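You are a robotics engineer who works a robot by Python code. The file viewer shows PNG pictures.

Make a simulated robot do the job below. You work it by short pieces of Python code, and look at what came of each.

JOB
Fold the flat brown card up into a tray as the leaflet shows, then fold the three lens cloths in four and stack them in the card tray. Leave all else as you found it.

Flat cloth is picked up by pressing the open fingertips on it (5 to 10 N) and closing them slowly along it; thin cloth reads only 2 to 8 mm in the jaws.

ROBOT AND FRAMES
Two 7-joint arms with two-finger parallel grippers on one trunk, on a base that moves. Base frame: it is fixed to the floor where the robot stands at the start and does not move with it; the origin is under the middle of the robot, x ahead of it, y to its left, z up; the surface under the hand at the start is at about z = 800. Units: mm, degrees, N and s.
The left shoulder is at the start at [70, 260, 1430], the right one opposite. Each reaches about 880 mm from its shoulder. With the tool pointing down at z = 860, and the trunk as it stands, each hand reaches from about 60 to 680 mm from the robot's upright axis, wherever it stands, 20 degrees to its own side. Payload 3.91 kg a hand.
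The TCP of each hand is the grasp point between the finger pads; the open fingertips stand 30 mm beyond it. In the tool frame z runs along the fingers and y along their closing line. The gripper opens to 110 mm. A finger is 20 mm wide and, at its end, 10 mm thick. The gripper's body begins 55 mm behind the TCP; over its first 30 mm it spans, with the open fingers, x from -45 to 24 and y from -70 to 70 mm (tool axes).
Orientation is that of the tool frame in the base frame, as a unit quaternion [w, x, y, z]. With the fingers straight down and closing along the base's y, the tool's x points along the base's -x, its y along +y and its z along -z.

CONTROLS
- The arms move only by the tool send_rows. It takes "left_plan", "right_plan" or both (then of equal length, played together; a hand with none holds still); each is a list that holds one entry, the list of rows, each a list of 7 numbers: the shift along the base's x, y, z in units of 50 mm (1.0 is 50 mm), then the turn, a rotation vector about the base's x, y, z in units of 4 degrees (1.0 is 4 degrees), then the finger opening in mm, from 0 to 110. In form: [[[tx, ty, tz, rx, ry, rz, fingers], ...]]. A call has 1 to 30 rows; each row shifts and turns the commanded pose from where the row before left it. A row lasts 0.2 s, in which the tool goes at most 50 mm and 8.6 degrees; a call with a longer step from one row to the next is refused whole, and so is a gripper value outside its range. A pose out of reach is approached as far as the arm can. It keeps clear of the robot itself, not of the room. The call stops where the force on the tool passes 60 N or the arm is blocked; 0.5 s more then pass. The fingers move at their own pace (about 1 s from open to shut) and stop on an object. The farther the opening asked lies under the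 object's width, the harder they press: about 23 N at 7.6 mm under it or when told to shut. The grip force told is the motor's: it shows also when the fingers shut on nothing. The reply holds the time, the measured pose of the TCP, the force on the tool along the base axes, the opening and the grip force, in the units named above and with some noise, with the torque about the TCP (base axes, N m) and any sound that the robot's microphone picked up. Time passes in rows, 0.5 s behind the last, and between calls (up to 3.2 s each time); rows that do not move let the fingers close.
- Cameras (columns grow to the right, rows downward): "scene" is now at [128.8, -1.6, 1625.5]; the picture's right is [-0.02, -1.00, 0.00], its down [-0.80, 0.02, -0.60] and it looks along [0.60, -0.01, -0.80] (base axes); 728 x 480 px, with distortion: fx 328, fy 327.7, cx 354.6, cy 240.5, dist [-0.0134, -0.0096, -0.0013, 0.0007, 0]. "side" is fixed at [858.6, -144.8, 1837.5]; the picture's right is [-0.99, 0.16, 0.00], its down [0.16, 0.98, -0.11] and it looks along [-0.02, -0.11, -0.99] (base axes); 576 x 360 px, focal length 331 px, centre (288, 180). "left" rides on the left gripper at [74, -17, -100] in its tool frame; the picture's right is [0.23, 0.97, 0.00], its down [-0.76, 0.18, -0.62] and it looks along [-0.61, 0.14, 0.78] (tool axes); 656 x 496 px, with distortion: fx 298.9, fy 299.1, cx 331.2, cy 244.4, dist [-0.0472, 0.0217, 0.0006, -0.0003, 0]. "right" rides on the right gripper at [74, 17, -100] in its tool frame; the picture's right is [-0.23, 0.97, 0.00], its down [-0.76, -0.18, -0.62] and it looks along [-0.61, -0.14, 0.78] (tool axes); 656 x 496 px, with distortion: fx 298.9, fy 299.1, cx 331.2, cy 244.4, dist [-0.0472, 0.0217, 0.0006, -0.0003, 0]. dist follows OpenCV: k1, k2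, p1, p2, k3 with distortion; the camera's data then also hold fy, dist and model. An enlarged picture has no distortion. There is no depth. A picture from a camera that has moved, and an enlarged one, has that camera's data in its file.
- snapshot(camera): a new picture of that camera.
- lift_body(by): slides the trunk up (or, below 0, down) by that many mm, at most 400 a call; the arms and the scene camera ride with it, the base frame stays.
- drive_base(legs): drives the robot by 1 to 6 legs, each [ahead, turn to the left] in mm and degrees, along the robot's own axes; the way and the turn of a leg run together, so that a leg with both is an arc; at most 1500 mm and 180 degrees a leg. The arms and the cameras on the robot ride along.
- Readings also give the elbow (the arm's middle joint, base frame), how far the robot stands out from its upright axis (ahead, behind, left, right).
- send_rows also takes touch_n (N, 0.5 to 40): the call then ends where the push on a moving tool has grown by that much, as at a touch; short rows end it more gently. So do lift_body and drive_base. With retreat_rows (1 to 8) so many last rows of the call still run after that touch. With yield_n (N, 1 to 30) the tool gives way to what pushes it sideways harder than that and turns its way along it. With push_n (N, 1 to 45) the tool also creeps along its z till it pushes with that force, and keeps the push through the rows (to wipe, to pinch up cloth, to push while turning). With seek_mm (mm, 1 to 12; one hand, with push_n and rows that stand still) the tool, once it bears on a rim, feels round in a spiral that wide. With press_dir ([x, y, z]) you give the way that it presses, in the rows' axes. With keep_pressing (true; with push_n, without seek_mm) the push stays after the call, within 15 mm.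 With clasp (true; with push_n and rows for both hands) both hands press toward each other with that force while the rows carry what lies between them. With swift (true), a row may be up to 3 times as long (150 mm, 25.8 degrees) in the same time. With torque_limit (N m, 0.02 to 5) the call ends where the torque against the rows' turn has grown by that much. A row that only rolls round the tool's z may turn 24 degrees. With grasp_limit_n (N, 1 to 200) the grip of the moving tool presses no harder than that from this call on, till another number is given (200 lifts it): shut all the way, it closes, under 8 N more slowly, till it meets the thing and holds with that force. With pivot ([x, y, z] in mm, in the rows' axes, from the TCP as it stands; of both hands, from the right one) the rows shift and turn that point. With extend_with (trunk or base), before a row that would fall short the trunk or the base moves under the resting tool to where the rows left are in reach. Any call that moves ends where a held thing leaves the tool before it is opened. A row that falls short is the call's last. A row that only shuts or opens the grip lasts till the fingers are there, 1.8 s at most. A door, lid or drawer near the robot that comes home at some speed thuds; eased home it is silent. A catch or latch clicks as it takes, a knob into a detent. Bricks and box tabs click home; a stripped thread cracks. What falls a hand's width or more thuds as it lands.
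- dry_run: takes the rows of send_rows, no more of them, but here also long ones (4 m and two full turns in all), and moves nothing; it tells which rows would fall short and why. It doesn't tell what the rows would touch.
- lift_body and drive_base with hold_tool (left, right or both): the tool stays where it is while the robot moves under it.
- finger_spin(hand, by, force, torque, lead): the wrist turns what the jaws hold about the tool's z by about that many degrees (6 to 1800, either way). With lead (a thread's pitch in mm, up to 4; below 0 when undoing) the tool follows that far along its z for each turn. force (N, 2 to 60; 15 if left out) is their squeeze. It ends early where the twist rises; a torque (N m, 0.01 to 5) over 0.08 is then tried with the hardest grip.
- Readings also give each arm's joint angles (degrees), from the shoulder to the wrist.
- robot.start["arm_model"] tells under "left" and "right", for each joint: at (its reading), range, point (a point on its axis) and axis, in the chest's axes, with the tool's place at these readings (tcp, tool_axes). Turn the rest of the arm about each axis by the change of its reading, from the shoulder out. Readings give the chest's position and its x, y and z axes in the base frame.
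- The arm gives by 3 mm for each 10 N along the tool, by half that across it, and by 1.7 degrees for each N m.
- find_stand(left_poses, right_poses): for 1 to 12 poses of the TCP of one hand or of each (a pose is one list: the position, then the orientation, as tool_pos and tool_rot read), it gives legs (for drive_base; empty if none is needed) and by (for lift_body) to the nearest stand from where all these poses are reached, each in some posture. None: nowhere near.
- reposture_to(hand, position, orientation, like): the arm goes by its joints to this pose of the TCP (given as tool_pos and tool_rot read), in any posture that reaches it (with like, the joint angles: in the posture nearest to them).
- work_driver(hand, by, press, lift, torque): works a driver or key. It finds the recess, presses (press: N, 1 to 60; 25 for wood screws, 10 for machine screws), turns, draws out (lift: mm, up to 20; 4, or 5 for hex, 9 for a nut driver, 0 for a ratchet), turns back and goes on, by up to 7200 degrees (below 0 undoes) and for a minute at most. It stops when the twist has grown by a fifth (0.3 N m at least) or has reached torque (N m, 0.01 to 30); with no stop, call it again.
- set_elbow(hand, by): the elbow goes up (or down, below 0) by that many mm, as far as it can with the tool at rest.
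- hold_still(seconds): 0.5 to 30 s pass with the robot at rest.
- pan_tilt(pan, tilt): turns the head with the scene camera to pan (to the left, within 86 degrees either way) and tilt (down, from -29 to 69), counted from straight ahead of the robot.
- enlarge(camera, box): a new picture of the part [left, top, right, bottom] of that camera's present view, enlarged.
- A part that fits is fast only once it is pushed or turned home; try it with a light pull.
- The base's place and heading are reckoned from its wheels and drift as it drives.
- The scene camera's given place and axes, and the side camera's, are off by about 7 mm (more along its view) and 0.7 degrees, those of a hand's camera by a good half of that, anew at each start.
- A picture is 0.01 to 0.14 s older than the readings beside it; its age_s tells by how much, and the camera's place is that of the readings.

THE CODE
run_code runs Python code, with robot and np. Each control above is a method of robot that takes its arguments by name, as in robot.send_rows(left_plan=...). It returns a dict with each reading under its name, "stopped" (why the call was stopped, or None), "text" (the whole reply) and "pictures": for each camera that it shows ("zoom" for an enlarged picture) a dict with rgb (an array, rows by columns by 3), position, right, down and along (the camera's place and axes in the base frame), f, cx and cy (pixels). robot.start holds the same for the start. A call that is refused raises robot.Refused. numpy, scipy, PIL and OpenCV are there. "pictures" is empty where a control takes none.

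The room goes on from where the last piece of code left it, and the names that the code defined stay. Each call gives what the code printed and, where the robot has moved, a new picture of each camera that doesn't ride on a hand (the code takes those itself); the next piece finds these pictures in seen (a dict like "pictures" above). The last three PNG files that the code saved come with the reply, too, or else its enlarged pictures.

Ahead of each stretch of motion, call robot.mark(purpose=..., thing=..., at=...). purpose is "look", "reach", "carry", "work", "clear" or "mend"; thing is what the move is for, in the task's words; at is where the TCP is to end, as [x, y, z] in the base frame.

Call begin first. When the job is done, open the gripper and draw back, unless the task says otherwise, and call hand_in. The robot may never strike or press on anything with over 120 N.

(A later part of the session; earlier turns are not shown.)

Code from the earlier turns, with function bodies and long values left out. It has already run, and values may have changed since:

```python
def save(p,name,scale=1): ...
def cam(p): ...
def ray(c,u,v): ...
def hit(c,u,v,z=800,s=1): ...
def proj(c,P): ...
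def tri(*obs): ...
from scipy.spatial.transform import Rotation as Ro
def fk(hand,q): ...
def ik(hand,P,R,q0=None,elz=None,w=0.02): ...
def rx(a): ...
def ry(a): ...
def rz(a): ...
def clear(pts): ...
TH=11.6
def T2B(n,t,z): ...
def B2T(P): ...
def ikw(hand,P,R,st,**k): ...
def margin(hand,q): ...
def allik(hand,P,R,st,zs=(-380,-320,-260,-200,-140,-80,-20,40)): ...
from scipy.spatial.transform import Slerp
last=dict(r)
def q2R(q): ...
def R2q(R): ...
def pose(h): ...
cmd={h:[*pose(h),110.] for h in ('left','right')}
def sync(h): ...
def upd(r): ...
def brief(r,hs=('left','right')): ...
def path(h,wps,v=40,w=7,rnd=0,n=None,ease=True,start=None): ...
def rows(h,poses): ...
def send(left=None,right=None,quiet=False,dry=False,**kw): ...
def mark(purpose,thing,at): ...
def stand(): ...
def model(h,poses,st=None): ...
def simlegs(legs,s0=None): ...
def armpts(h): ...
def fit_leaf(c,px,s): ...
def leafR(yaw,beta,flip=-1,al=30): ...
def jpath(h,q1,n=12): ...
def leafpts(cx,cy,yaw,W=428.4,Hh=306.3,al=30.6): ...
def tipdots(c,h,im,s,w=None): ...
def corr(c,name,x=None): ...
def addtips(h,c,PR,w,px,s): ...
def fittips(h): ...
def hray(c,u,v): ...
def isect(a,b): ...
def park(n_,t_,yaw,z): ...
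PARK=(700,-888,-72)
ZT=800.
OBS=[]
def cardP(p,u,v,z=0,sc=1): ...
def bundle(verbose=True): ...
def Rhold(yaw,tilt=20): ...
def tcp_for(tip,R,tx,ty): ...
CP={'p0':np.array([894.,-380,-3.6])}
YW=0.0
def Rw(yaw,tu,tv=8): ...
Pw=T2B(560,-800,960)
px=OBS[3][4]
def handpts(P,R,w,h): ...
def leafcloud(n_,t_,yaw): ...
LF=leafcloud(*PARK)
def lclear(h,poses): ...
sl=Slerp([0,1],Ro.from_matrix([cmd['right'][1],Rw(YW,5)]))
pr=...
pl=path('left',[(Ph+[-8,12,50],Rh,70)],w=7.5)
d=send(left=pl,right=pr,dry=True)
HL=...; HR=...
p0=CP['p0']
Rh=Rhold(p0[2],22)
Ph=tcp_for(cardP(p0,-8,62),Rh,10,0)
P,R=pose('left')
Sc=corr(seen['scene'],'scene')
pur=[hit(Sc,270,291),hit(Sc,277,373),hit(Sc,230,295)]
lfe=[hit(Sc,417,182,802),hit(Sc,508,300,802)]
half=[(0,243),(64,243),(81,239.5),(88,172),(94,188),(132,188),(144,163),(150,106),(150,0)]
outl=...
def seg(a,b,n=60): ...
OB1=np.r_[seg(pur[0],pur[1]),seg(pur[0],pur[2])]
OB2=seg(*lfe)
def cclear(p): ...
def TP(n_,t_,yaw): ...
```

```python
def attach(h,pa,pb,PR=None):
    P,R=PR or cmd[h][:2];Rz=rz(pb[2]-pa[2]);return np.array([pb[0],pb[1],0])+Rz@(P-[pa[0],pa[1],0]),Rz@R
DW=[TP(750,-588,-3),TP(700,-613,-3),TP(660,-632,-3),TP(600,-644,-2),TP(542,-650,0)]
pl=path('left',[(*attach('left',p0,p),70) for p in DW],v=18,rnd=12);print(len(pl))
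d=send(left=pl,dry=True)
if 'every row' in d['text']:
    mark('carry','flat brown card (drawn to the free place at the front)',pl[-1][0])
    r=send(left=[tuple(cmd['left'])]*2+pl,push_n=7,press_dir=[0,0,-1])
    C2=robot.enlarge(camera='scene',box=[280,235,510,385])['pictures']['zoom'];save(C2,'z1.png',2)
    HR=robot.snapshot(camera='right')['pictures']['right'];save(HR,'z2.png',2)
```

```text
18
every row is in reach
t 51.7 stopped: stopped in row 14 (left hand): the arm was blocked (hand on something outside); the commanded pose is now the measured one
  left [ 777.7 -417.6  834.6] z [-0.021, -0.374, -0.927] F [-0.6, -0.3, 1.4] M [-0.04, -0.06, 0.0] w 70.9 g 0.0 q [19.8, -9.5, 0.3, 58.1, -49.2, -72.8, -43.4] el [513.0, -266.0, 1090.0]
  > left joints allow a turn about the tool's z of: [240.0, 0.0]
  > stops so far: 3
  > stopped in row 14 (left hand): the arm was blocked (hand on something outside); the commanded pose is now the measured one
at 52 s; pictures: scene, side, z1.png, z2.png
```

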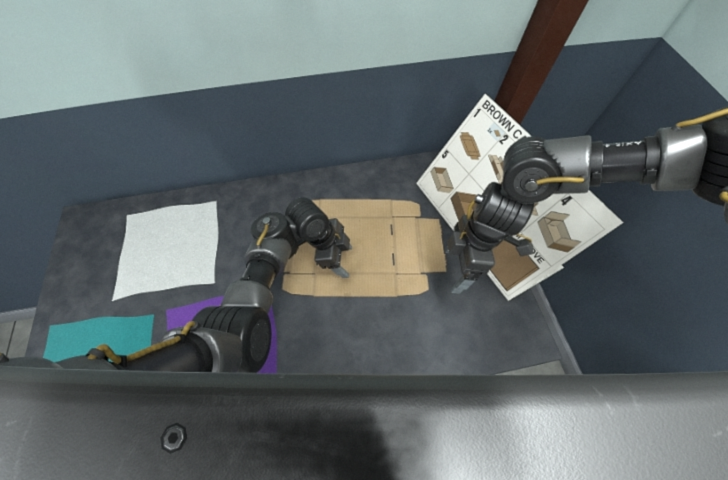

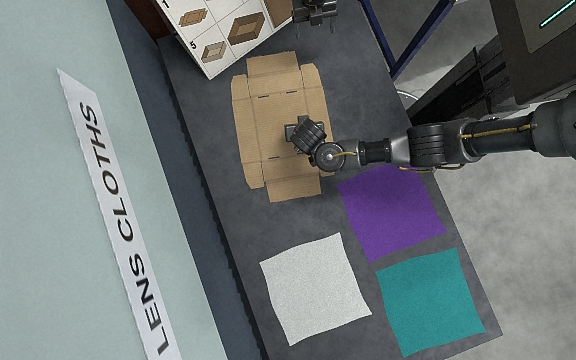

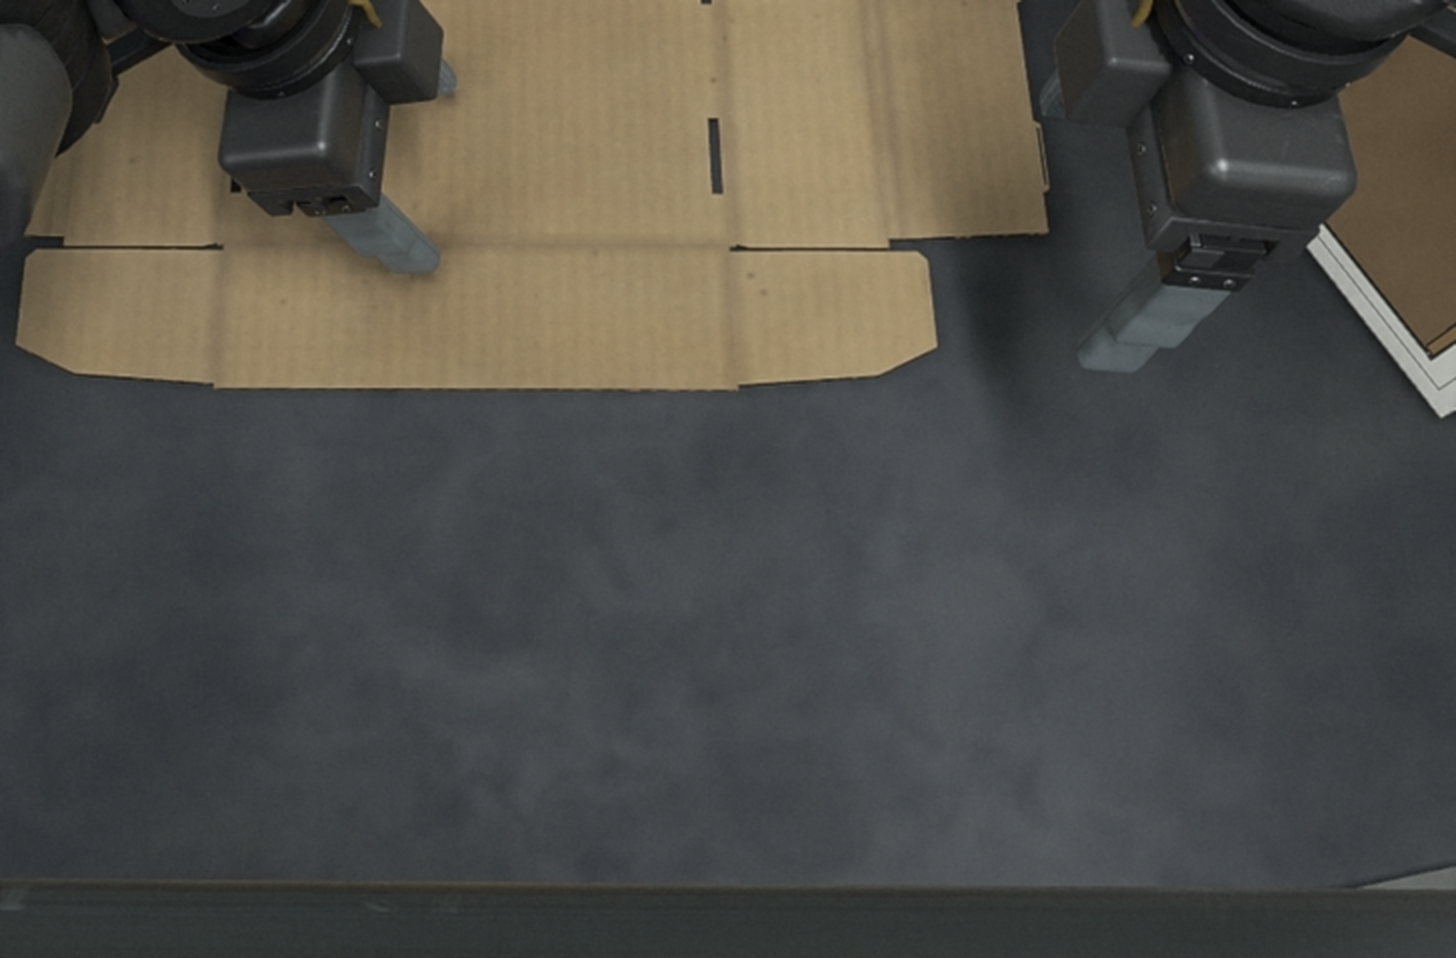

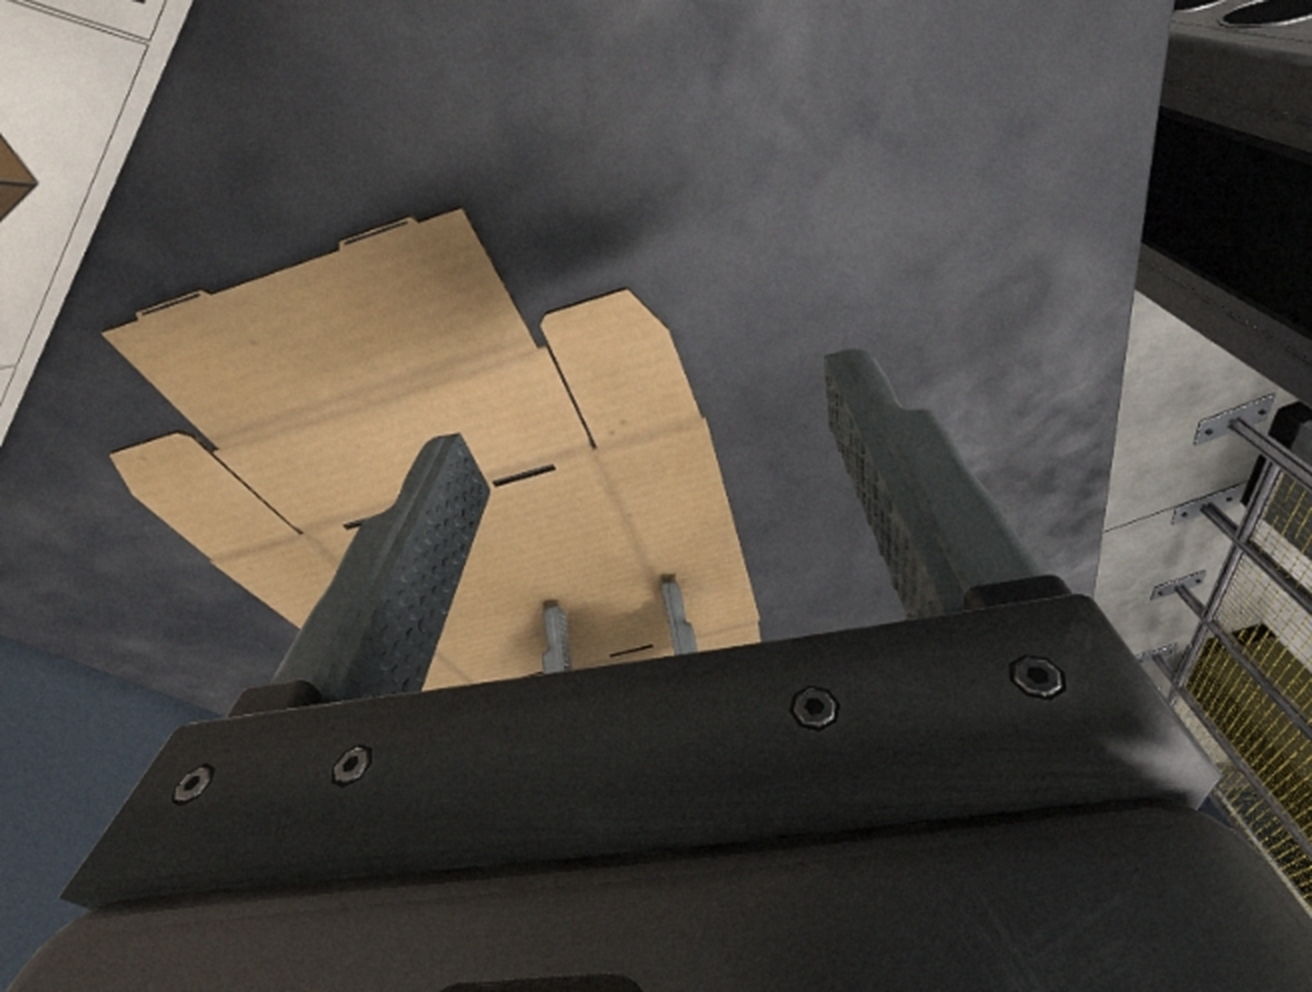

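```python
CP['p1']=np.array([830.,-450,1])
OBS.append(('scene',cam(C2),2,'p1',{(-150,105.8):(215,387),(-150,-105.8):(738,389),(-132.3,187.7):(16,344),(-132.3,-187.7):(937,347),(-81.1,-239.5):(1048,232),(-64.1,-102):(717,193),(-28.1,-102):(714,118)}))
OBS.append(('right',cam(HR),2,'p1',{(81.1,-239.5):(103,333),(-81.1,-239.5):(463,209),(132.3,-187.7):(110,454),(-132.3,-187.7):(628,290),(-150,-105.8):(707,418),(150,-105.8):(208,560),(-64.1,-102):(554,468),(-28.1,-102):(494,483),(-64.1,102):(652,646),(-28.1,102):(611,656)}))
bundle();p1=CP['p1'];print(B2T(cardP(p1,0,0)),cclear(p1))
def tocard(p,P): return rz(-p[2])@(np.array(P)-cardP(p,0,0))
P,R=pose('left');print('tips',tocard(p1,P+R@[10,40,30]),tocard(p1,P+R@[10,-40,30]))
q=np.array(last['left_joint angles'])
for elz in range(-330,-100,25):
    q,e,a,pts=ikw('left',P,R,stand(),q0=q,elz=elz,w=0.002);print('swivel',q,round(e,1),pts[3])
```

```text
scene p0 rms mm 0.28 max 0.59
side p0 rms mm 0.19 max 0.34
side p0 rms mm 0.17 max 0.39
right p0 rms mm 1.18 max 3.12
left p0 rms mm 0.51 max 0.94
right p0 rms mm 0.39 max 0.79
scene p1 rms mm 0.22 max 0.4
right p1 rms mm 0.56 max 1.05
{'left': [3.39, -2.12, 2.84, -0.16, 0.43, -0.19], 'right': [4.74, -6.07, 1.04, 0.06, -0.04, 0.17], 'scene': [-8.56, 4.16, 17.34, 0.37, -0.18, -0.29], 'side': [-11.99, -4.36, 7.51, 0.29, 0.39, -0.61]} 0.9935 {'p0': [898.72, -383.0, -3.03], 'p1': [833.78, -449.17, 1.22]}
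[ 726.4 -607.7  803. ] [30, 16]
tips [-15.7  27.7   0. ] [-95.4  33.8   0.1]
swivel [ 24.8  -3.2 -13.7  53.3 -59.5 -61.1 -23.7] 0.0 [ 542.1 -229.4 1100.1]
swivel [ 32.9   4.5 -39.9  51.9 -62.5 -40.8  -1.7] 0.0 [ 581.5 -190.5 1125.1]
swivel [ 40.    8.3 -61.2  53.6 -58.9 -26.1  12.6] 0.0 [ 610.1 -171.6 1150.1]
swivel [ 46.7  10.1 -79.3  56.1 -53.  -15.   24.5] 0.0 [ 634.  -162.9 1175.1]
swivel [ 52.9  10.2 -95.5  58.7 -45.6  -6.6  35.4] 0.0 [ 654.9 -161.8 1200.1]
swivel [  58.9    9.  -110.8   61.1  -36.9   -0.2   46.1] 0.0 [ 673.3 -167.8 1225.1]
swivel [  64.4    6.3 -125.9   63.1  -26.6    4.7   57.4] 0.0 [ 689.4 -181.5 1250.1]
swivel [  69.6    1.6 -142.6   64.7  -13.5    8.    70.6] 0.0 [ 702.6 -206.1 1275.1]
swivel [  70.7    0.2 -146.5   65.   -10.2    8.5   73.8] 0.2 [ 704.8 -213.3 1280.4]
swivel [  70.7    0.2 -146.5   65.1  -10.3    8.4   73.8] 0.4 [ 704.9 -213.2 1280.7]
at 52 s; pictures: none, as the robot has not moved
```

```python
Rh=Rhold(p1[2],22);Ph=tcp_for(cardP(p1,8,58),Rh,10,0)
mark('mend','flat brown card (fingers slid off its middle)',Ph)
send(left=path('left',[(cmd['left'][0]+[8,3,8],None,70),(Ph+[0,0,8],Rh,70)],v=25))
r=upd(robot.set_elbow(hand='left',by=85));brief(r,('left',))
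r=send(left=path('left',[(Ph+[0,0,1.5],Rh,70),(Ph+[0,0,-3.3],Rh,70)],v=3)+[(Ph+[0,0,-3.3],Rh,70)]*2)
DW=[TP(695,-615,-1),TP(660,-632,-2.5),TP(600,-644,-2),TP(542,-650,0)]
pl=path('left',[(*attach('left',p1,p),70) for p in DW],v=12,rnd=12);print(len(pl),[cclear(p) for p in DW])
for q,e,a,pts,P,R in model('left',pl)[::4]: print(P,q,round(e,1),pts[3])
d=send(left=pl,dry=True)
```

```text
t 53.2 stopped: None
  left [ 840.2 -388.3  842.7] z [0.013, -0.373, -0.928] F [-0.1, 0.3, 0.0] M [-0.03, -0.02, 0.0] w 71.1 g 0.1 q [29.6, -6.8, 1.5, 44.9, -43.7, -67.5, -46.4] el [569.0, -247.0, 1119.0]
  > left joints allow a turn about the tool's z of: [240.0, -40.0]
  > stops so far: 3
t 55.3 stopped: None
  left [ 840.6 -389.   842.8] z [0.012, -0.375, -0.927] F [0.0, 0.1, 0.0] M [0.0, 0.0, -0.01] w 71.1 g 0.1 q [51.2, 6.4, -76.7, 38.7, -53.9, -7.7, 17.8] el [656.0, -189.0, 1198.0]
  > stops so far: 3
t 57.0 stopped: None
  left [ 840.6 -388.7  834.4] z [0.009, -0.375, -0.927] F [-0.8, 1.4, 7.0] M [-0.03, 0.15, -0.03] w 71.1 g 0.0 q [51.1, 4.6, -77.3, 34.0, -53.0, -5.7, 15.6] el [655.0, -201.0, 1198.0]
  > left joints allow a turn about the tool's z of: [240.0, -240.0]
  > stops so far: 3
18 [[33, 20], [14, 16], [22, 22], [28, 32]]
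[ 836.4 -391.2  831.3] [ 50.6   4.2 -77.5  34.3 -52.8  -6.1  15.7] 0.0 [ 653.4 -200.7 1195.3]
[ 799.1 -414.7  831.3] [ 47.3   7.3 -77.   47.9 -53.1 -13.2  20.2] 0.0 [ 638.6 -180.4 1178.9]
[ 759.4 -437.2  831.3] [ 43.8   9.1 -76.9  58.6 -52.8 -19.8  25.3] 0.0 [ 621.9 -168.9 1162.7]
[ 716.5 -453.8  831.3] [ 40.   10.8 -77.2  68.4 -52.  -26.3  30.4] 0.0 [ 602.4 -158.3 1146.2]
[ 674.  -466.5  831.3] [ 36.2  12.  -77.9  76.5 -50.7 -32.6  34.9] 0.0 [ 581.7 -150.6 1130.8]
every row is in reach
at 57 s; pictures: scene, side
```

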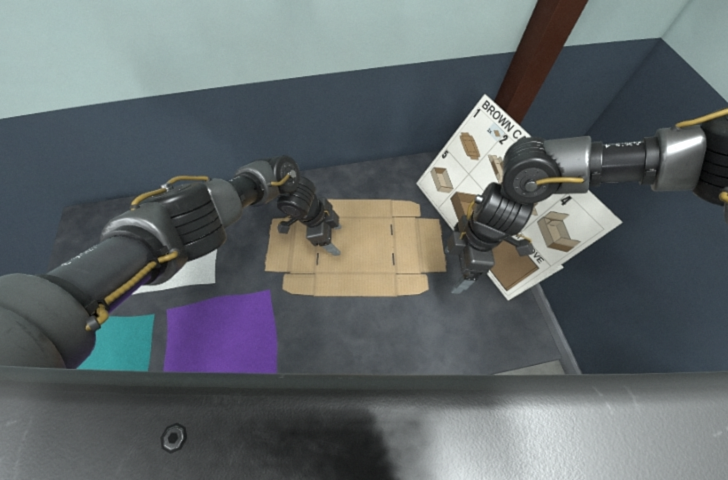

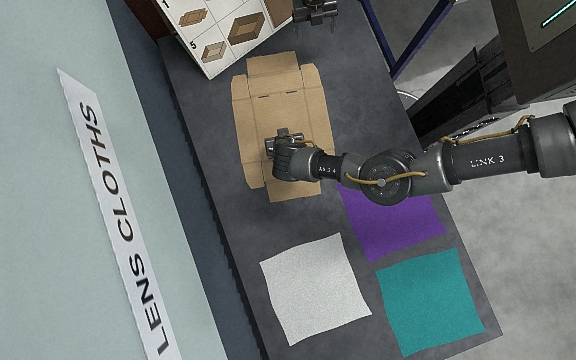

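```python
mark('carry','flat brown card (drawn to the free place at the front)',pl[-1][0])
pl=[(P+[0,0,-0.7],R,g) for P,R,g in pl]
r=send(left=pl)
C2=robot.enlarge(camera='scene',box=[280,235,510,385])['pictures']['zoom'];save(C2,'z1.png',2)
HR=robot.snapshot(camera='right')['pictures']['right'];save(HR,'z2.png',2)
```

```text
t 61.0 stopped: None
  left [ 670.8 -466.8  834.4] z [0.002, -0.373, -0.928] F [2.7, 2.6, 11.0] M [0.04, -0.03, 0.0] w 70.7 g 0.1 q [36.6, 12.7, -78.6, 78.3, -50.9, -33.1, 36.9] el [584.0, -149.0, 1131.0]
  > left joints allow a turn about the tool's z of: [250.0, -200.0]
  > stops so far: 3
at 61 s; pictures: scene, side, z1.png, z2.png
```

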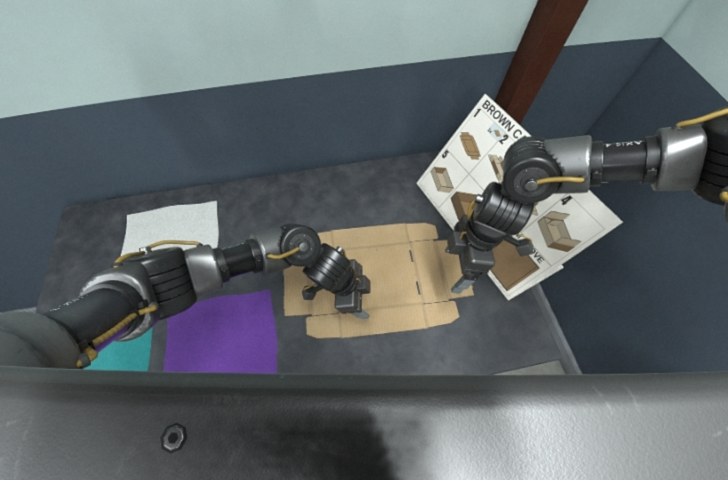

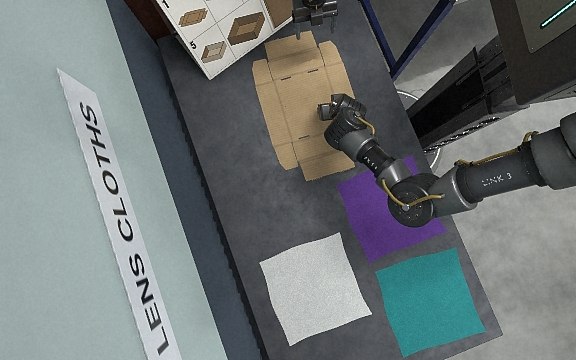

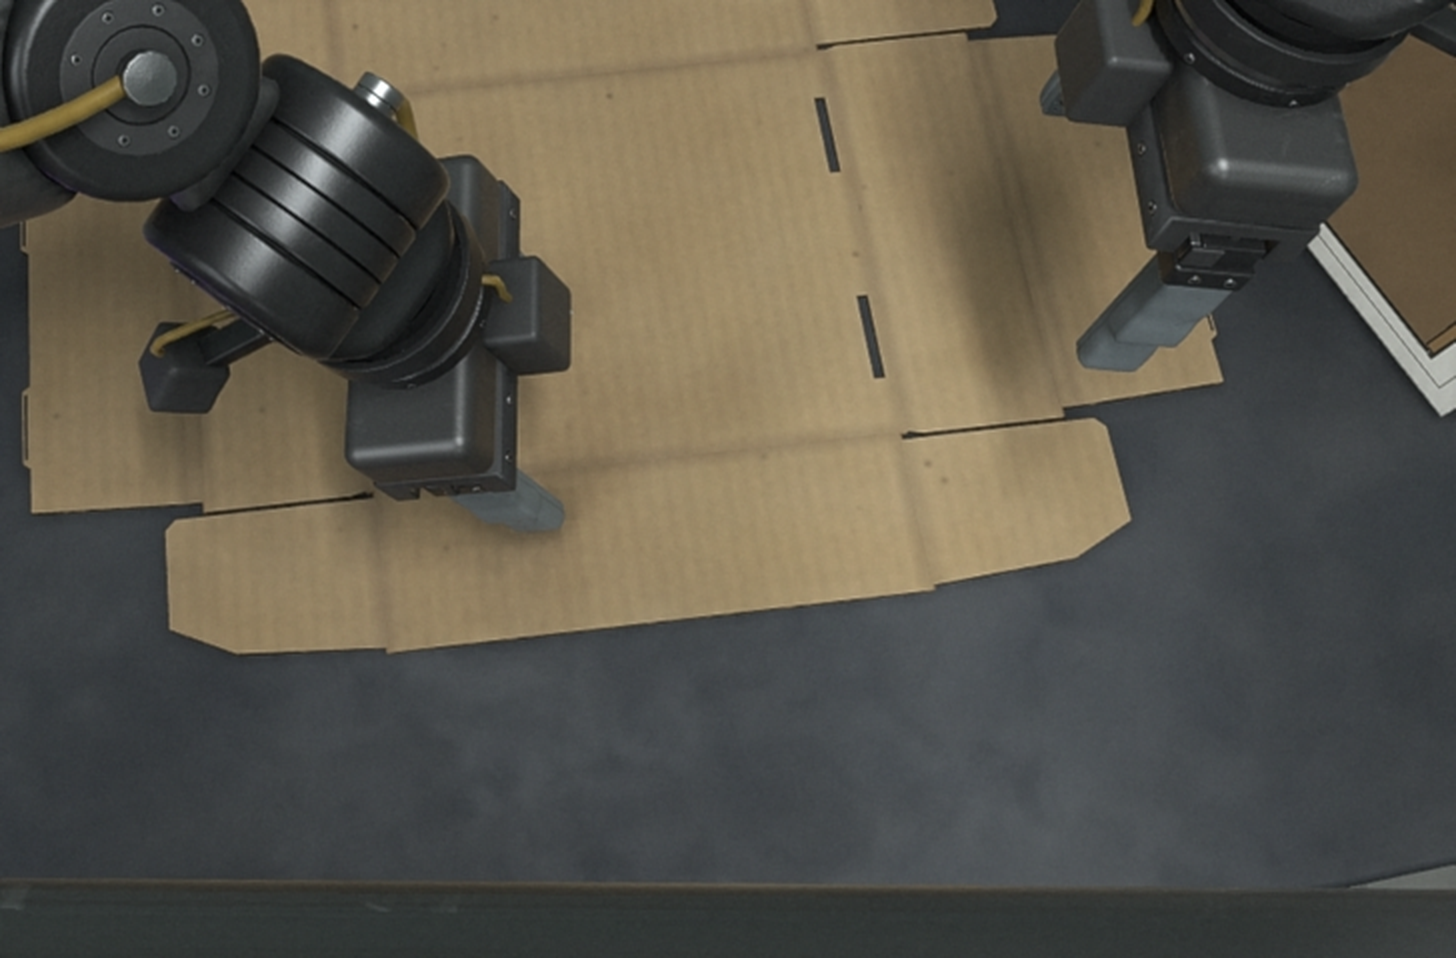

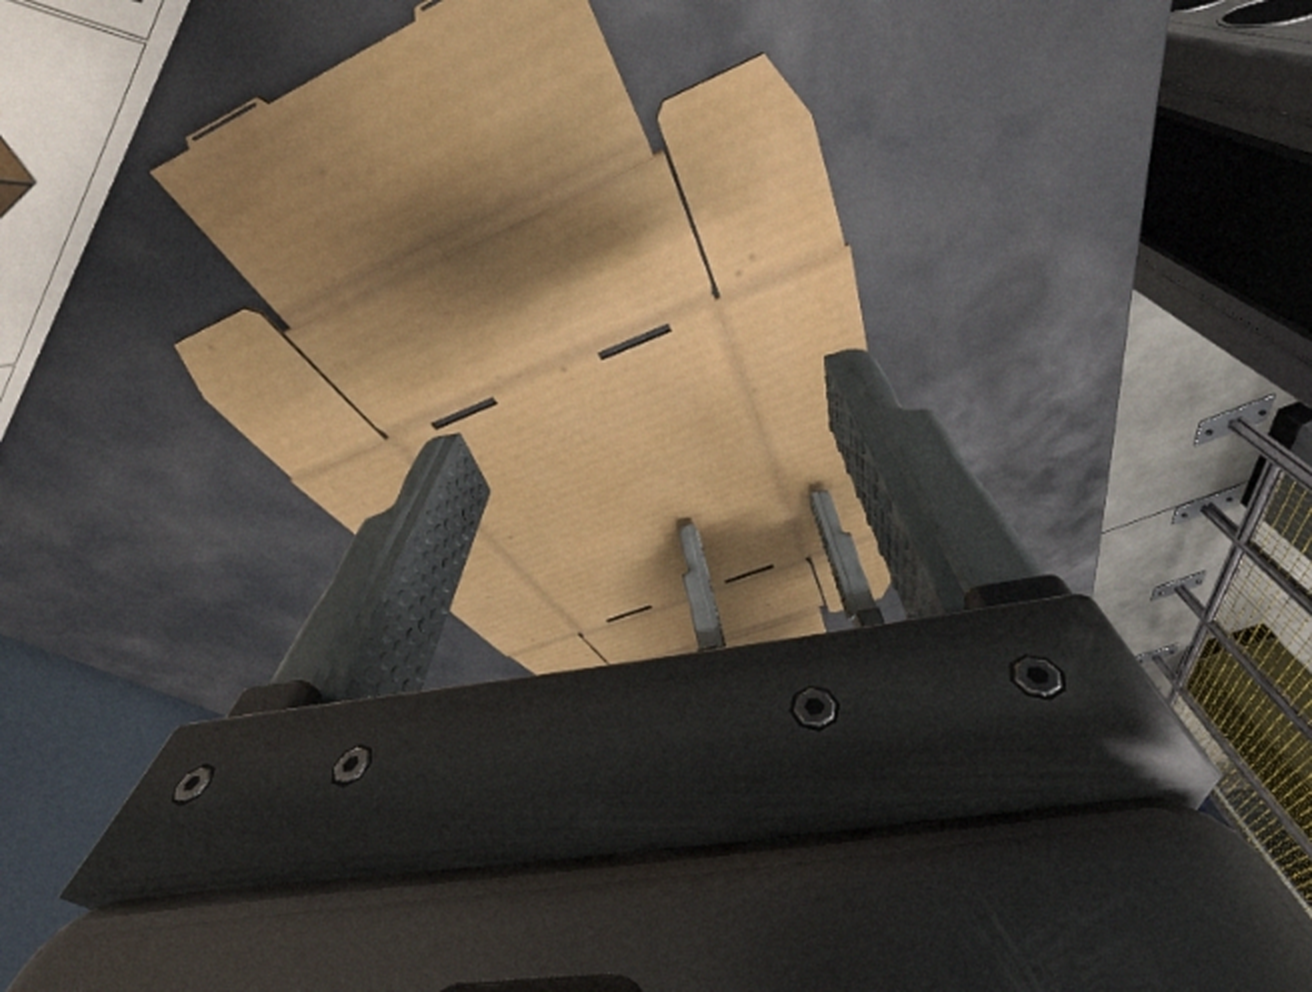

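```python
CP['p2']=np.array([730.,-490,8])
OBS.append(('scene',cam(C2),2,'p2',{(-150,105.8):(387,652),(-150,-105.8):(935,588),(-132.3,187.7):(169,628),(-132.3,-187.7):(1131,519),(-81.1,-239.5):(1223,380),(-81.1,239.5):(31,513),(-64.1,-102):(880,377),(-28.1,-102):(862,295),(28.1,-102):(835,172),(64.1,-102):(820,98)}))
OBS.append(('right',cam(HR),2,'p2',{(81.1,-239.5):(151,173),(132.3,-187.7):(176,346),(-132.3,-187.7):(764,54),(-150,-105.8):(850,246),(150,-105.8):(291,480),(-64.1,-102):(669,328),(-28.1,-102):(600,356),(28.1,-102):(495,402),(64.1,-102):(433,426),(-64.1,102):(773,567),(-28.1,102):(725,581),(28.1,102):(651,607),(64.1,102):(607,620)}))
SC=bundle();p2=CP['p2'];print(B2T(cardP(p2,0,0)),cclear(p2))
P,R=pose('left');print('tips',tocard(p2,P+R@[10,40,30]),tocard(p2,P+R@[10,-40,30]))
q=np.array(last['right_joint angles'])
for name,u,z,tu,ty in [('far0',152,0,5,-45),('far1',60,40,5,-20),('near0',-152,0,-5,45),('near1',-60,40,-5,20)]:
    R=Rw(p2[2],tu);P=tcp_for(cardP(p2,u,-55,z-3),R,10,ty)
    q,e,a,pts=ikw('right',P,R,stand(),q0=q);print(name,R[:,1],tocard(p2,P),q,round(e,1),pts[3])
```

```text
scene p0 rms mm 0.29 max 0.68
side p0 rms mm 0.19 max 0.34
side p0 rms mm 0.17 max 0.39
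right p0 rms mm 1.2 max 3.16
left p0 rms mm 0.51 max 0.97
right p0 rms mm 0.38 max 0.81
scene p1 rms mm 0.23 max 0.43
right p1 rms mm 0.54 max 1.14
scene p2 rms mm 0.32 max 0.81
right p2 rms mm 0.47 max 1.09
{'left': [3.32, -2.15, 2.87, -0.17, 0.45, -0.19], 'right': [4.7, -6.0, 0.77, 0.06, -0.02, 0.18], 'scene': [-7.1, 4.64, 17.64, 0.4, -0.26, -0.32], 'side': [-11.94, -4.43, 7.59, 0.29, 0.39, -0.64]} 0.9934 {'p0': [898.75, -383.04, -3.0], 'p1': [833.8, -449.27, 1.25], 'p2': [741.62, -505.1, 7.97]}
[ 624.9 -643.9  803. ] [27, 9]
tips [-25.4  40.4  -0.1] [-104.7   51.3   -0.2]
far0 [-1.  -0.1  0.1] [109.9 -49.3  31.9] [  64.    -9.6 -146.5   27.8  -33.2   33.7   59.5] 0.1 [ 687.6 -638.5 1244.5]
far1 [-1.  -0.1  0.1] [ 42.8 -49.3  69.7] [  76.3    1.7 -139.8   68.4  -32.8   10.7   69. ] 0.0 [ 730.  -708.4 1317. ]
near0 [-1.  -0.1 -0.1] [-109.9  -49.3   31.9] [  69.4    7.5 -143.6   97.5  -25.3  -29.8   74.8] 0.0 [ 713.1 -748.9 1273.5]
near1 [-1.  -0.1 -0.1] [-42.8 -49.3  69.7] [  76.4    7.3 -141.    94.3  -28.6  -20.    75.2] 0.0 [ 729.9 -746.3 1317.4]
at 61 s; pictures: none, as the robot has not moved
```

```python
pc=p2.copy()
def CPt(u,v,z): return np.array([pc[0],pc[1],ZT])+rz(pc[2])@[u,v,z]   # z above the table
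def toC(P): return rz(-pc[2])@(np.array(P)-[pc[0],pc[1],ZT])
Rh=Rhold(pc[2],22);Ph=tcp_for(CPt(0,58,3),Rh,10,0)
Rf=Rw(pc[2],3.2,5);Pf=tcp_for(CPt(156,-45,8),Rf,10,-55)
pl=path('left',[(cmd['left'][0]+[6,0,11],None,70),(Ph+[0,0,8],Rh,76),(Ph+[0,0,2],Rh,76)],v=18,n=12)
pr=path('right',[(Pf+[0,-10,40],Rf,110),(Pf,Rf,110)],v=25,rnd=15,n=12)
print(lclear('right',pr))
d=send(left=pl,right=pr,dry=True)
if 'every row' in d['text']:
    mark('reach','far long wall of the card',Pf)
    send(left=pl,right=pr)
    r=send(left=path('left',[(Ph+[0,0,-6.5],Rh,76)],v=3)+[(Ph+[0,0,-6.5],Rh,76)])
    HR=robot.snapshot(camera='right')['pictures']['right'];save(HR,'z1.png',2)
    HL=robot.snapshot(camera='left')['pictures']['left'];save(HL,'z2.png',2)
```

```text
[146, 146, 146, 146, 147, 147, 147, 147, 148, 144, 138, 135]
every row is in reach
t 63.9 stopped: None
  left [ 733.5 -446.   836.6] z [0.052, -0.368, -0.928] F [-0.1, -0.2, 0.2] M [0.03, -0.02, 0.01] w 73.9 g 0.0 q [39.3, 12.5, -74.7, 70.5, -50.5, -29.5, 37.4] el [599.0, -150.0, 1144.0]
  right [ 848.8 -527.2  842.4] z [-0.073, 0.077, -0.994] F [0.0, -0.4, 0.0] M [0.04, -0.01, 0.0] w 109.8 g 0.1 q [61.2, -11.9, -127.1, 20.2, -51.3, 21.0, 40.4] el [675.0, -619.0, 1237.0]
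  > left joints allow a turn about the tool's z of: [260.0, -200.0]
  > right joints allow a turn about the tool's z of: [130.0, -230.0]
  > stops so far: 3
t 65.3 stopped: None
  left [ 733.9 -445.5  834.2] z [0.054, -0.372, -0.927] F [-0.2, 2.8, 14.9] M [0.02, 0.09, 0.01] w 76.6 g 0.1 q [39.2, 12.3, -74.8, 69.5, -49.9, -28.9, 36.6] el [599.0, -151.0, 1144.0]
  > left joints allow a turn about the tool's z of: [260.0, -200.0]
  > stops so far: 3
at 65 s; pictures: scene, side, z1.png, z2.png
```

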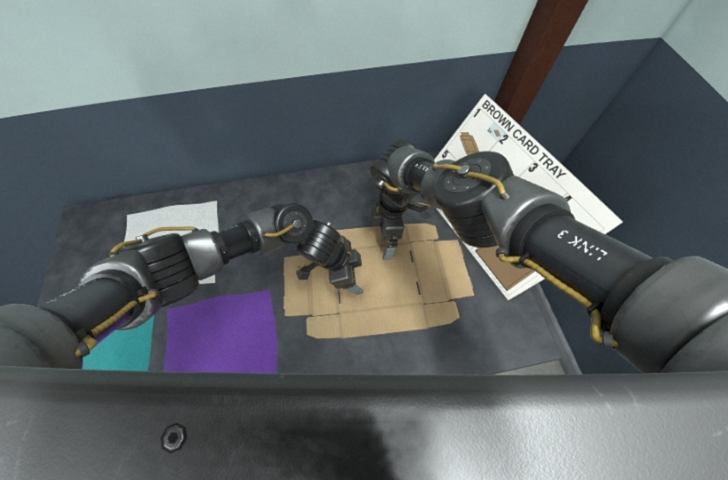

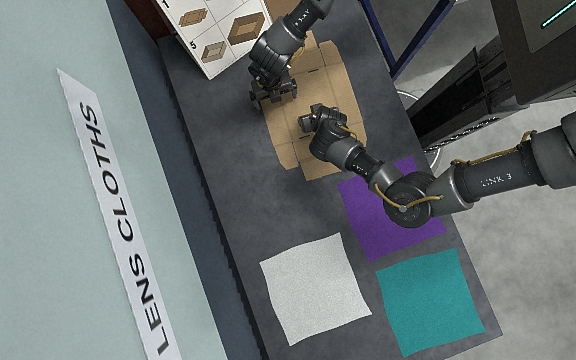

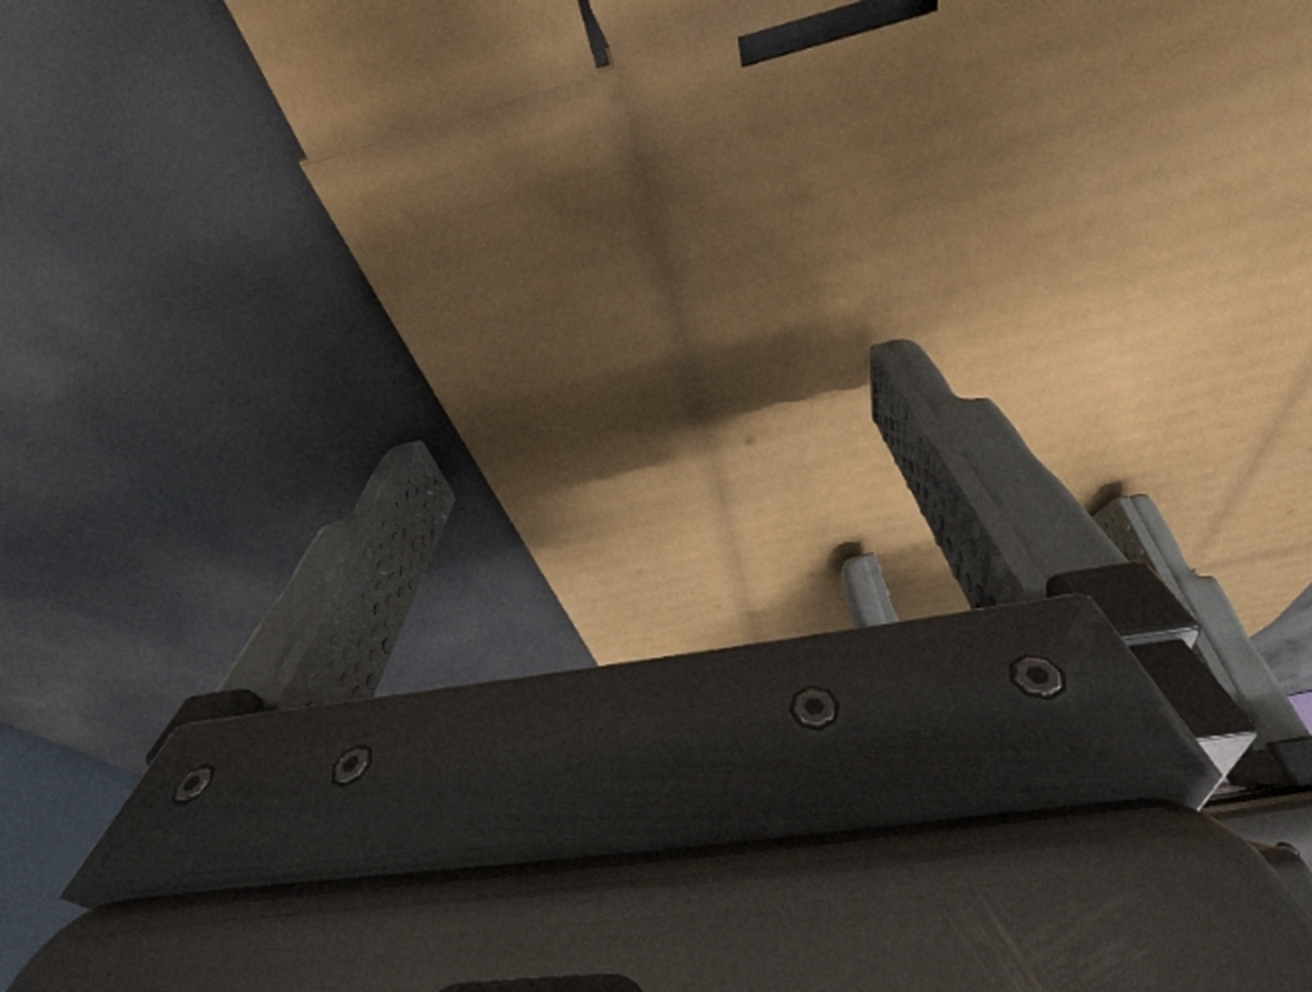

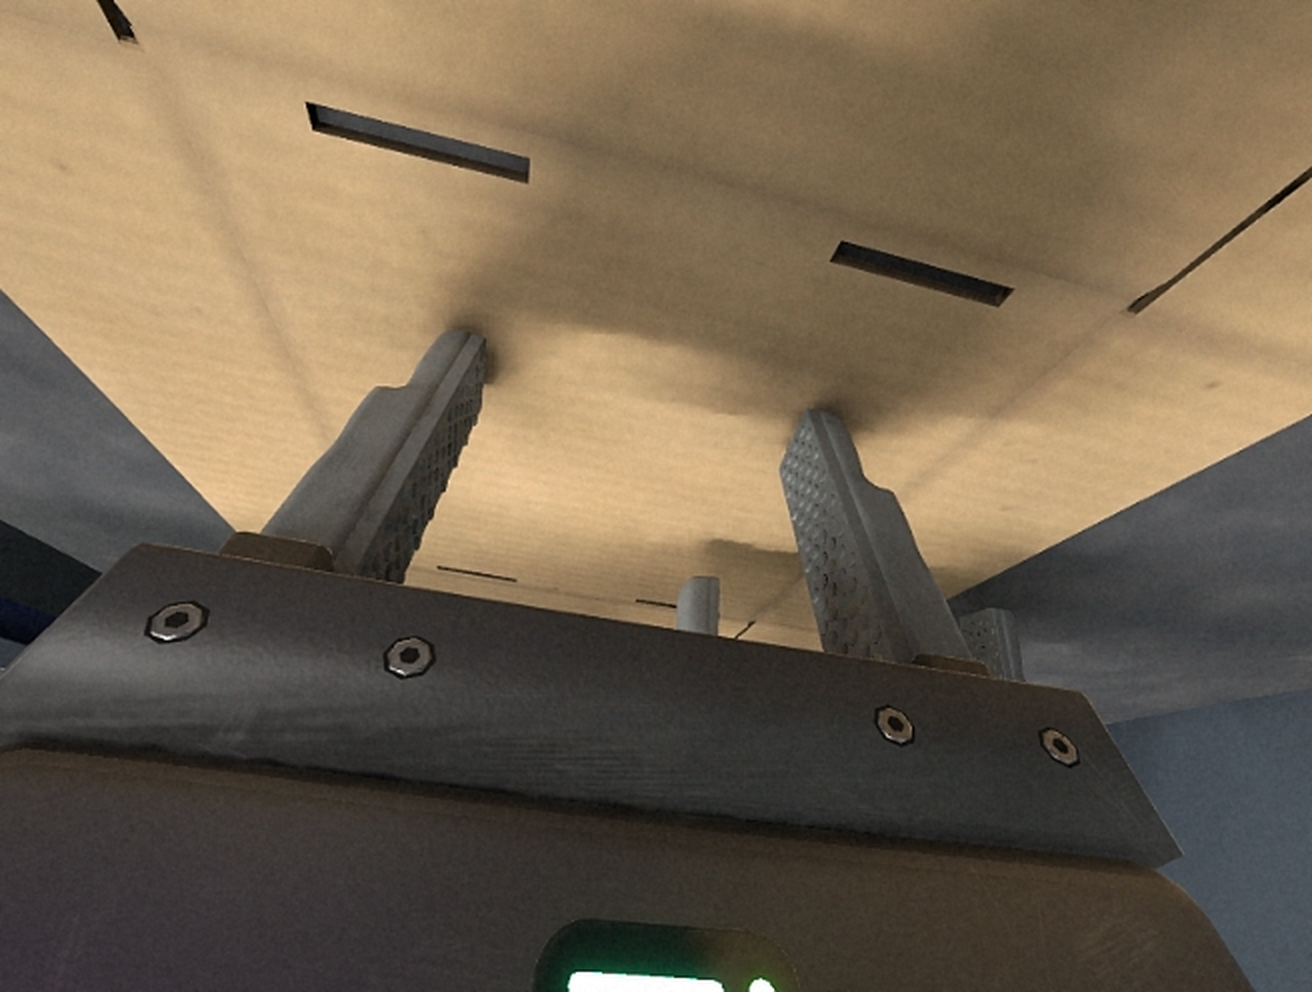

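```python
def snap(h,name=None,s=2):
    p=robot.snapshot(camera=h)['pictures'][h]
    if name: save(p,name,s)
    return p
def pick(c,name,pts,z=803,s=2):
    cc=corr(c,name);return [toC(hit(cc,u,v,z,s)) for u,v in pts]
print('edge',pick(HR,'right',[(300,161),(597,665)]),'notch',pick(HR,'right',[(596,68),(608,66)]),'slot',pick(HR,'right',[(738,38),(742,67)]))
print('left cam slots',pick(HL,'left',[(305,102),(313,131),(530,157),(528,183),(841,241),(830,262),(1014,289),(1002,306)]))
def tipC(h,tx,sy,extra=0,meas=True):
    P,R=pose(h) if meas else cmd[h][:2];return toC(P+R@[tx,sy*(last[h+'_gripper_width']/2+extra),30])
def FC(h): return rz(-pc[2])@np.array(last[h+'_wrist_force'])
Pf2=tcp_for(CPt(153,-45,2.5),Rf,10,-55)
send(right=path('right',[(Pf2,Rf,110)],v=4),quiet=True)
r=send(right=path('right',[(Pf2+[0,0,-5],Rf,110)],v=0.7,ease=False),touch_n=2.5)
print('pad tip',tipC('right',10,-1),'back',tipC('right',10,-1,10),'inner',tipC('right',10,1),'cmd',tipC('right',10,-1,meas=False),FC('right'))
```

```text
edge [array([ 146.9, -105.7,    3. ]), array([147.8,  82.2,   3. ])] notch [array([  88. , -105.6,    3. ]), array([  85.9, -105.4,    3. ])] slot [array([  62.3, -103.8,    3. ]), array([ 62.2, -99.3,   3. ])]
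left cam slots [array([-64.8, 103.3,   3. ]), array([-64.8,  98.7,   3. ]), array([-29.7, 103.6,   3. ]), array([-29.8,  98.8,   3. ]), array([ 25.2, 103.1,   3. ]), array([25.4, 98.4,  3. ]), array([ 60.5, 103. ,   3. ]), array([61.2, 98.8,  3. ])]
t 68.7 stopped: stopped in row 5 (right hand): the force on the tool changed by as much as was asked; the commanded pose now lies on the row's line, as far along as the tool got
  right [ 845.9 -526.4  834.9] z [-0.07, 0.077, -0.995] F [-1.4, -0.5, 3.7] M [0.02, -0.17, -0.02] w 109.4 g 0.0 q [59.8, -13.1, -130.2, 17.6, -49.6, 23.4, 41.6] el [668.0, -612.0, 1230.0]
  > right joints allow a turn about the tool's z of: [130.0, -230.0]
  > stops so far: 3
  > stopped in row 5 (right hand): the force on the tool changed by as much as was asked; the commanded pose now lies on the row's line, as far along as the tool got
pad tip [153.1 -43.2   1. ] back [163.  -43.2   0.4] inner [ 43.9 -42.7   7.5] cmd [153.1 -43.2   1. ] [-1.5 -0.3  3.7]
at 69 s; pictures: scene, side
```

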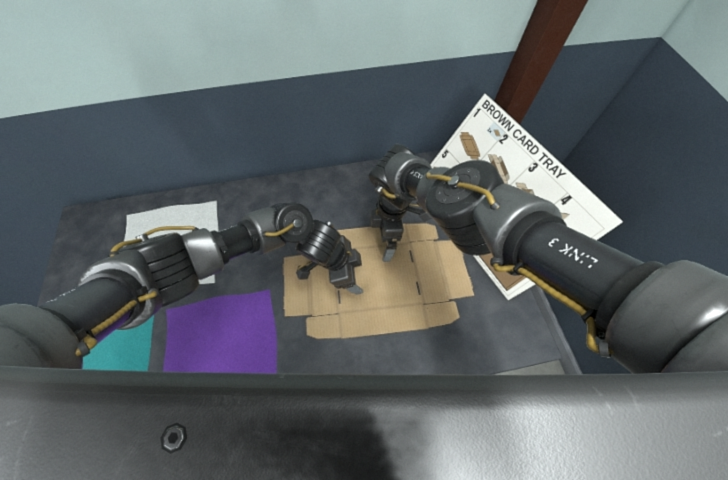

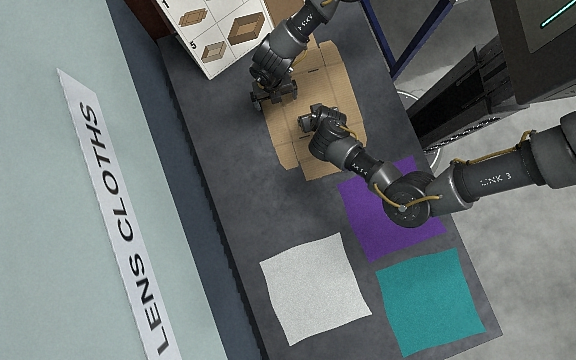

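```python
mark('work','far long wall of the card (fold up)',tcp_for(CPt(70,-45,45),Rf,10,-55))
def at(u,v,z,R,tx,ty,g): return (tcp_for(CPt(u,v,z),R,tx,ty),R,g)
r=send(right=path('right',[at(152,-43.5,1.2,Rf,10,-55,110),at(142.5,-43.5,1.2,Rf,10,-55,110)],v=1.0,ease=False),touch_n=6)
print('pad tip',tipC('right',10,-1),'cmd',tipC('right',10,-1,meas=False),FC('right'),FC('left'))
```

```text
t 72.1 stopped: None
  right [ 834.8 -529.1  834.9] z [-0.068, 0.075, -0.995] F [0.8, -0.3, 0.4] M [0.06, -0.08, -0.01] w 110.0 g 0.5 q [61.3, -7.5, -120.0, 29.2, -52.1, 11.7, 39.7] el [683.0, -645.0, 1238.0]
  > right joints allow a turn about the tool's z of: [250.0, -230.0]
  > stops so far: 3
pad tip [142.2 -44.    1.1] cmd [142.5 -43.5   1.2] [ 0.8 -0.4  0.4] [-0.8 -0.4  1.3]
at 72 s; pictures: scene, side
```

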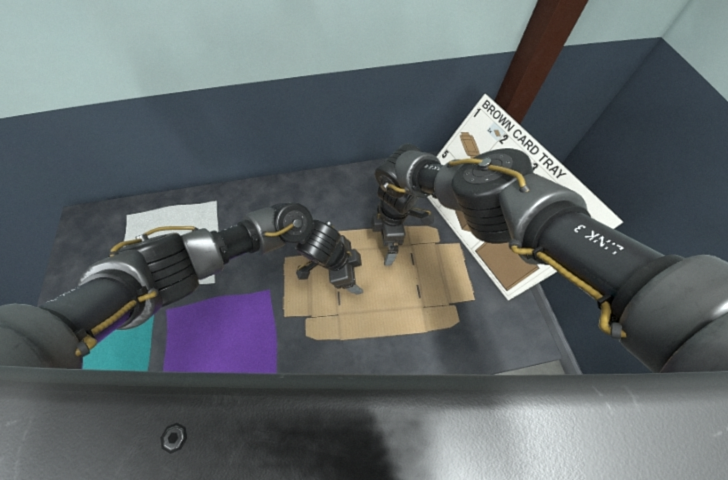

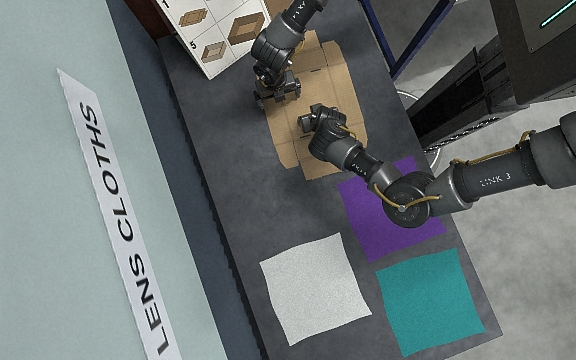

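```python
sync('left');cmd['left'][2]=76.
mark('work','base of the card (hold down)',cmd['left'][0])
r=send(left=[tuple(cmd['left'])]*5,push_n=25,press_dir=[0,0,-1],keep_pressing=True)
HR=snap('right','z1.png');HL=snap('left','z2.png')
```

```text
t 73.2 stopped: None
  left [ 734.9 -445.3  834.1] z [0.052, -0.374, -0.926] F [-4.9, 4.1, 25.9] M [0.07, 0.13, 0.05] w 76.8 g 0.1 q [39.3, 12.1, -74.6, 68.9, -49.9, -28.5, 36.2] el [600.0, -152.0, 1144.0]
  > left joints allow a turn about the tool's z of: [250.0, -200.0]
  > stops so far: 3
at 73 s; pictures: scene, side, z1.png, z2.png
```

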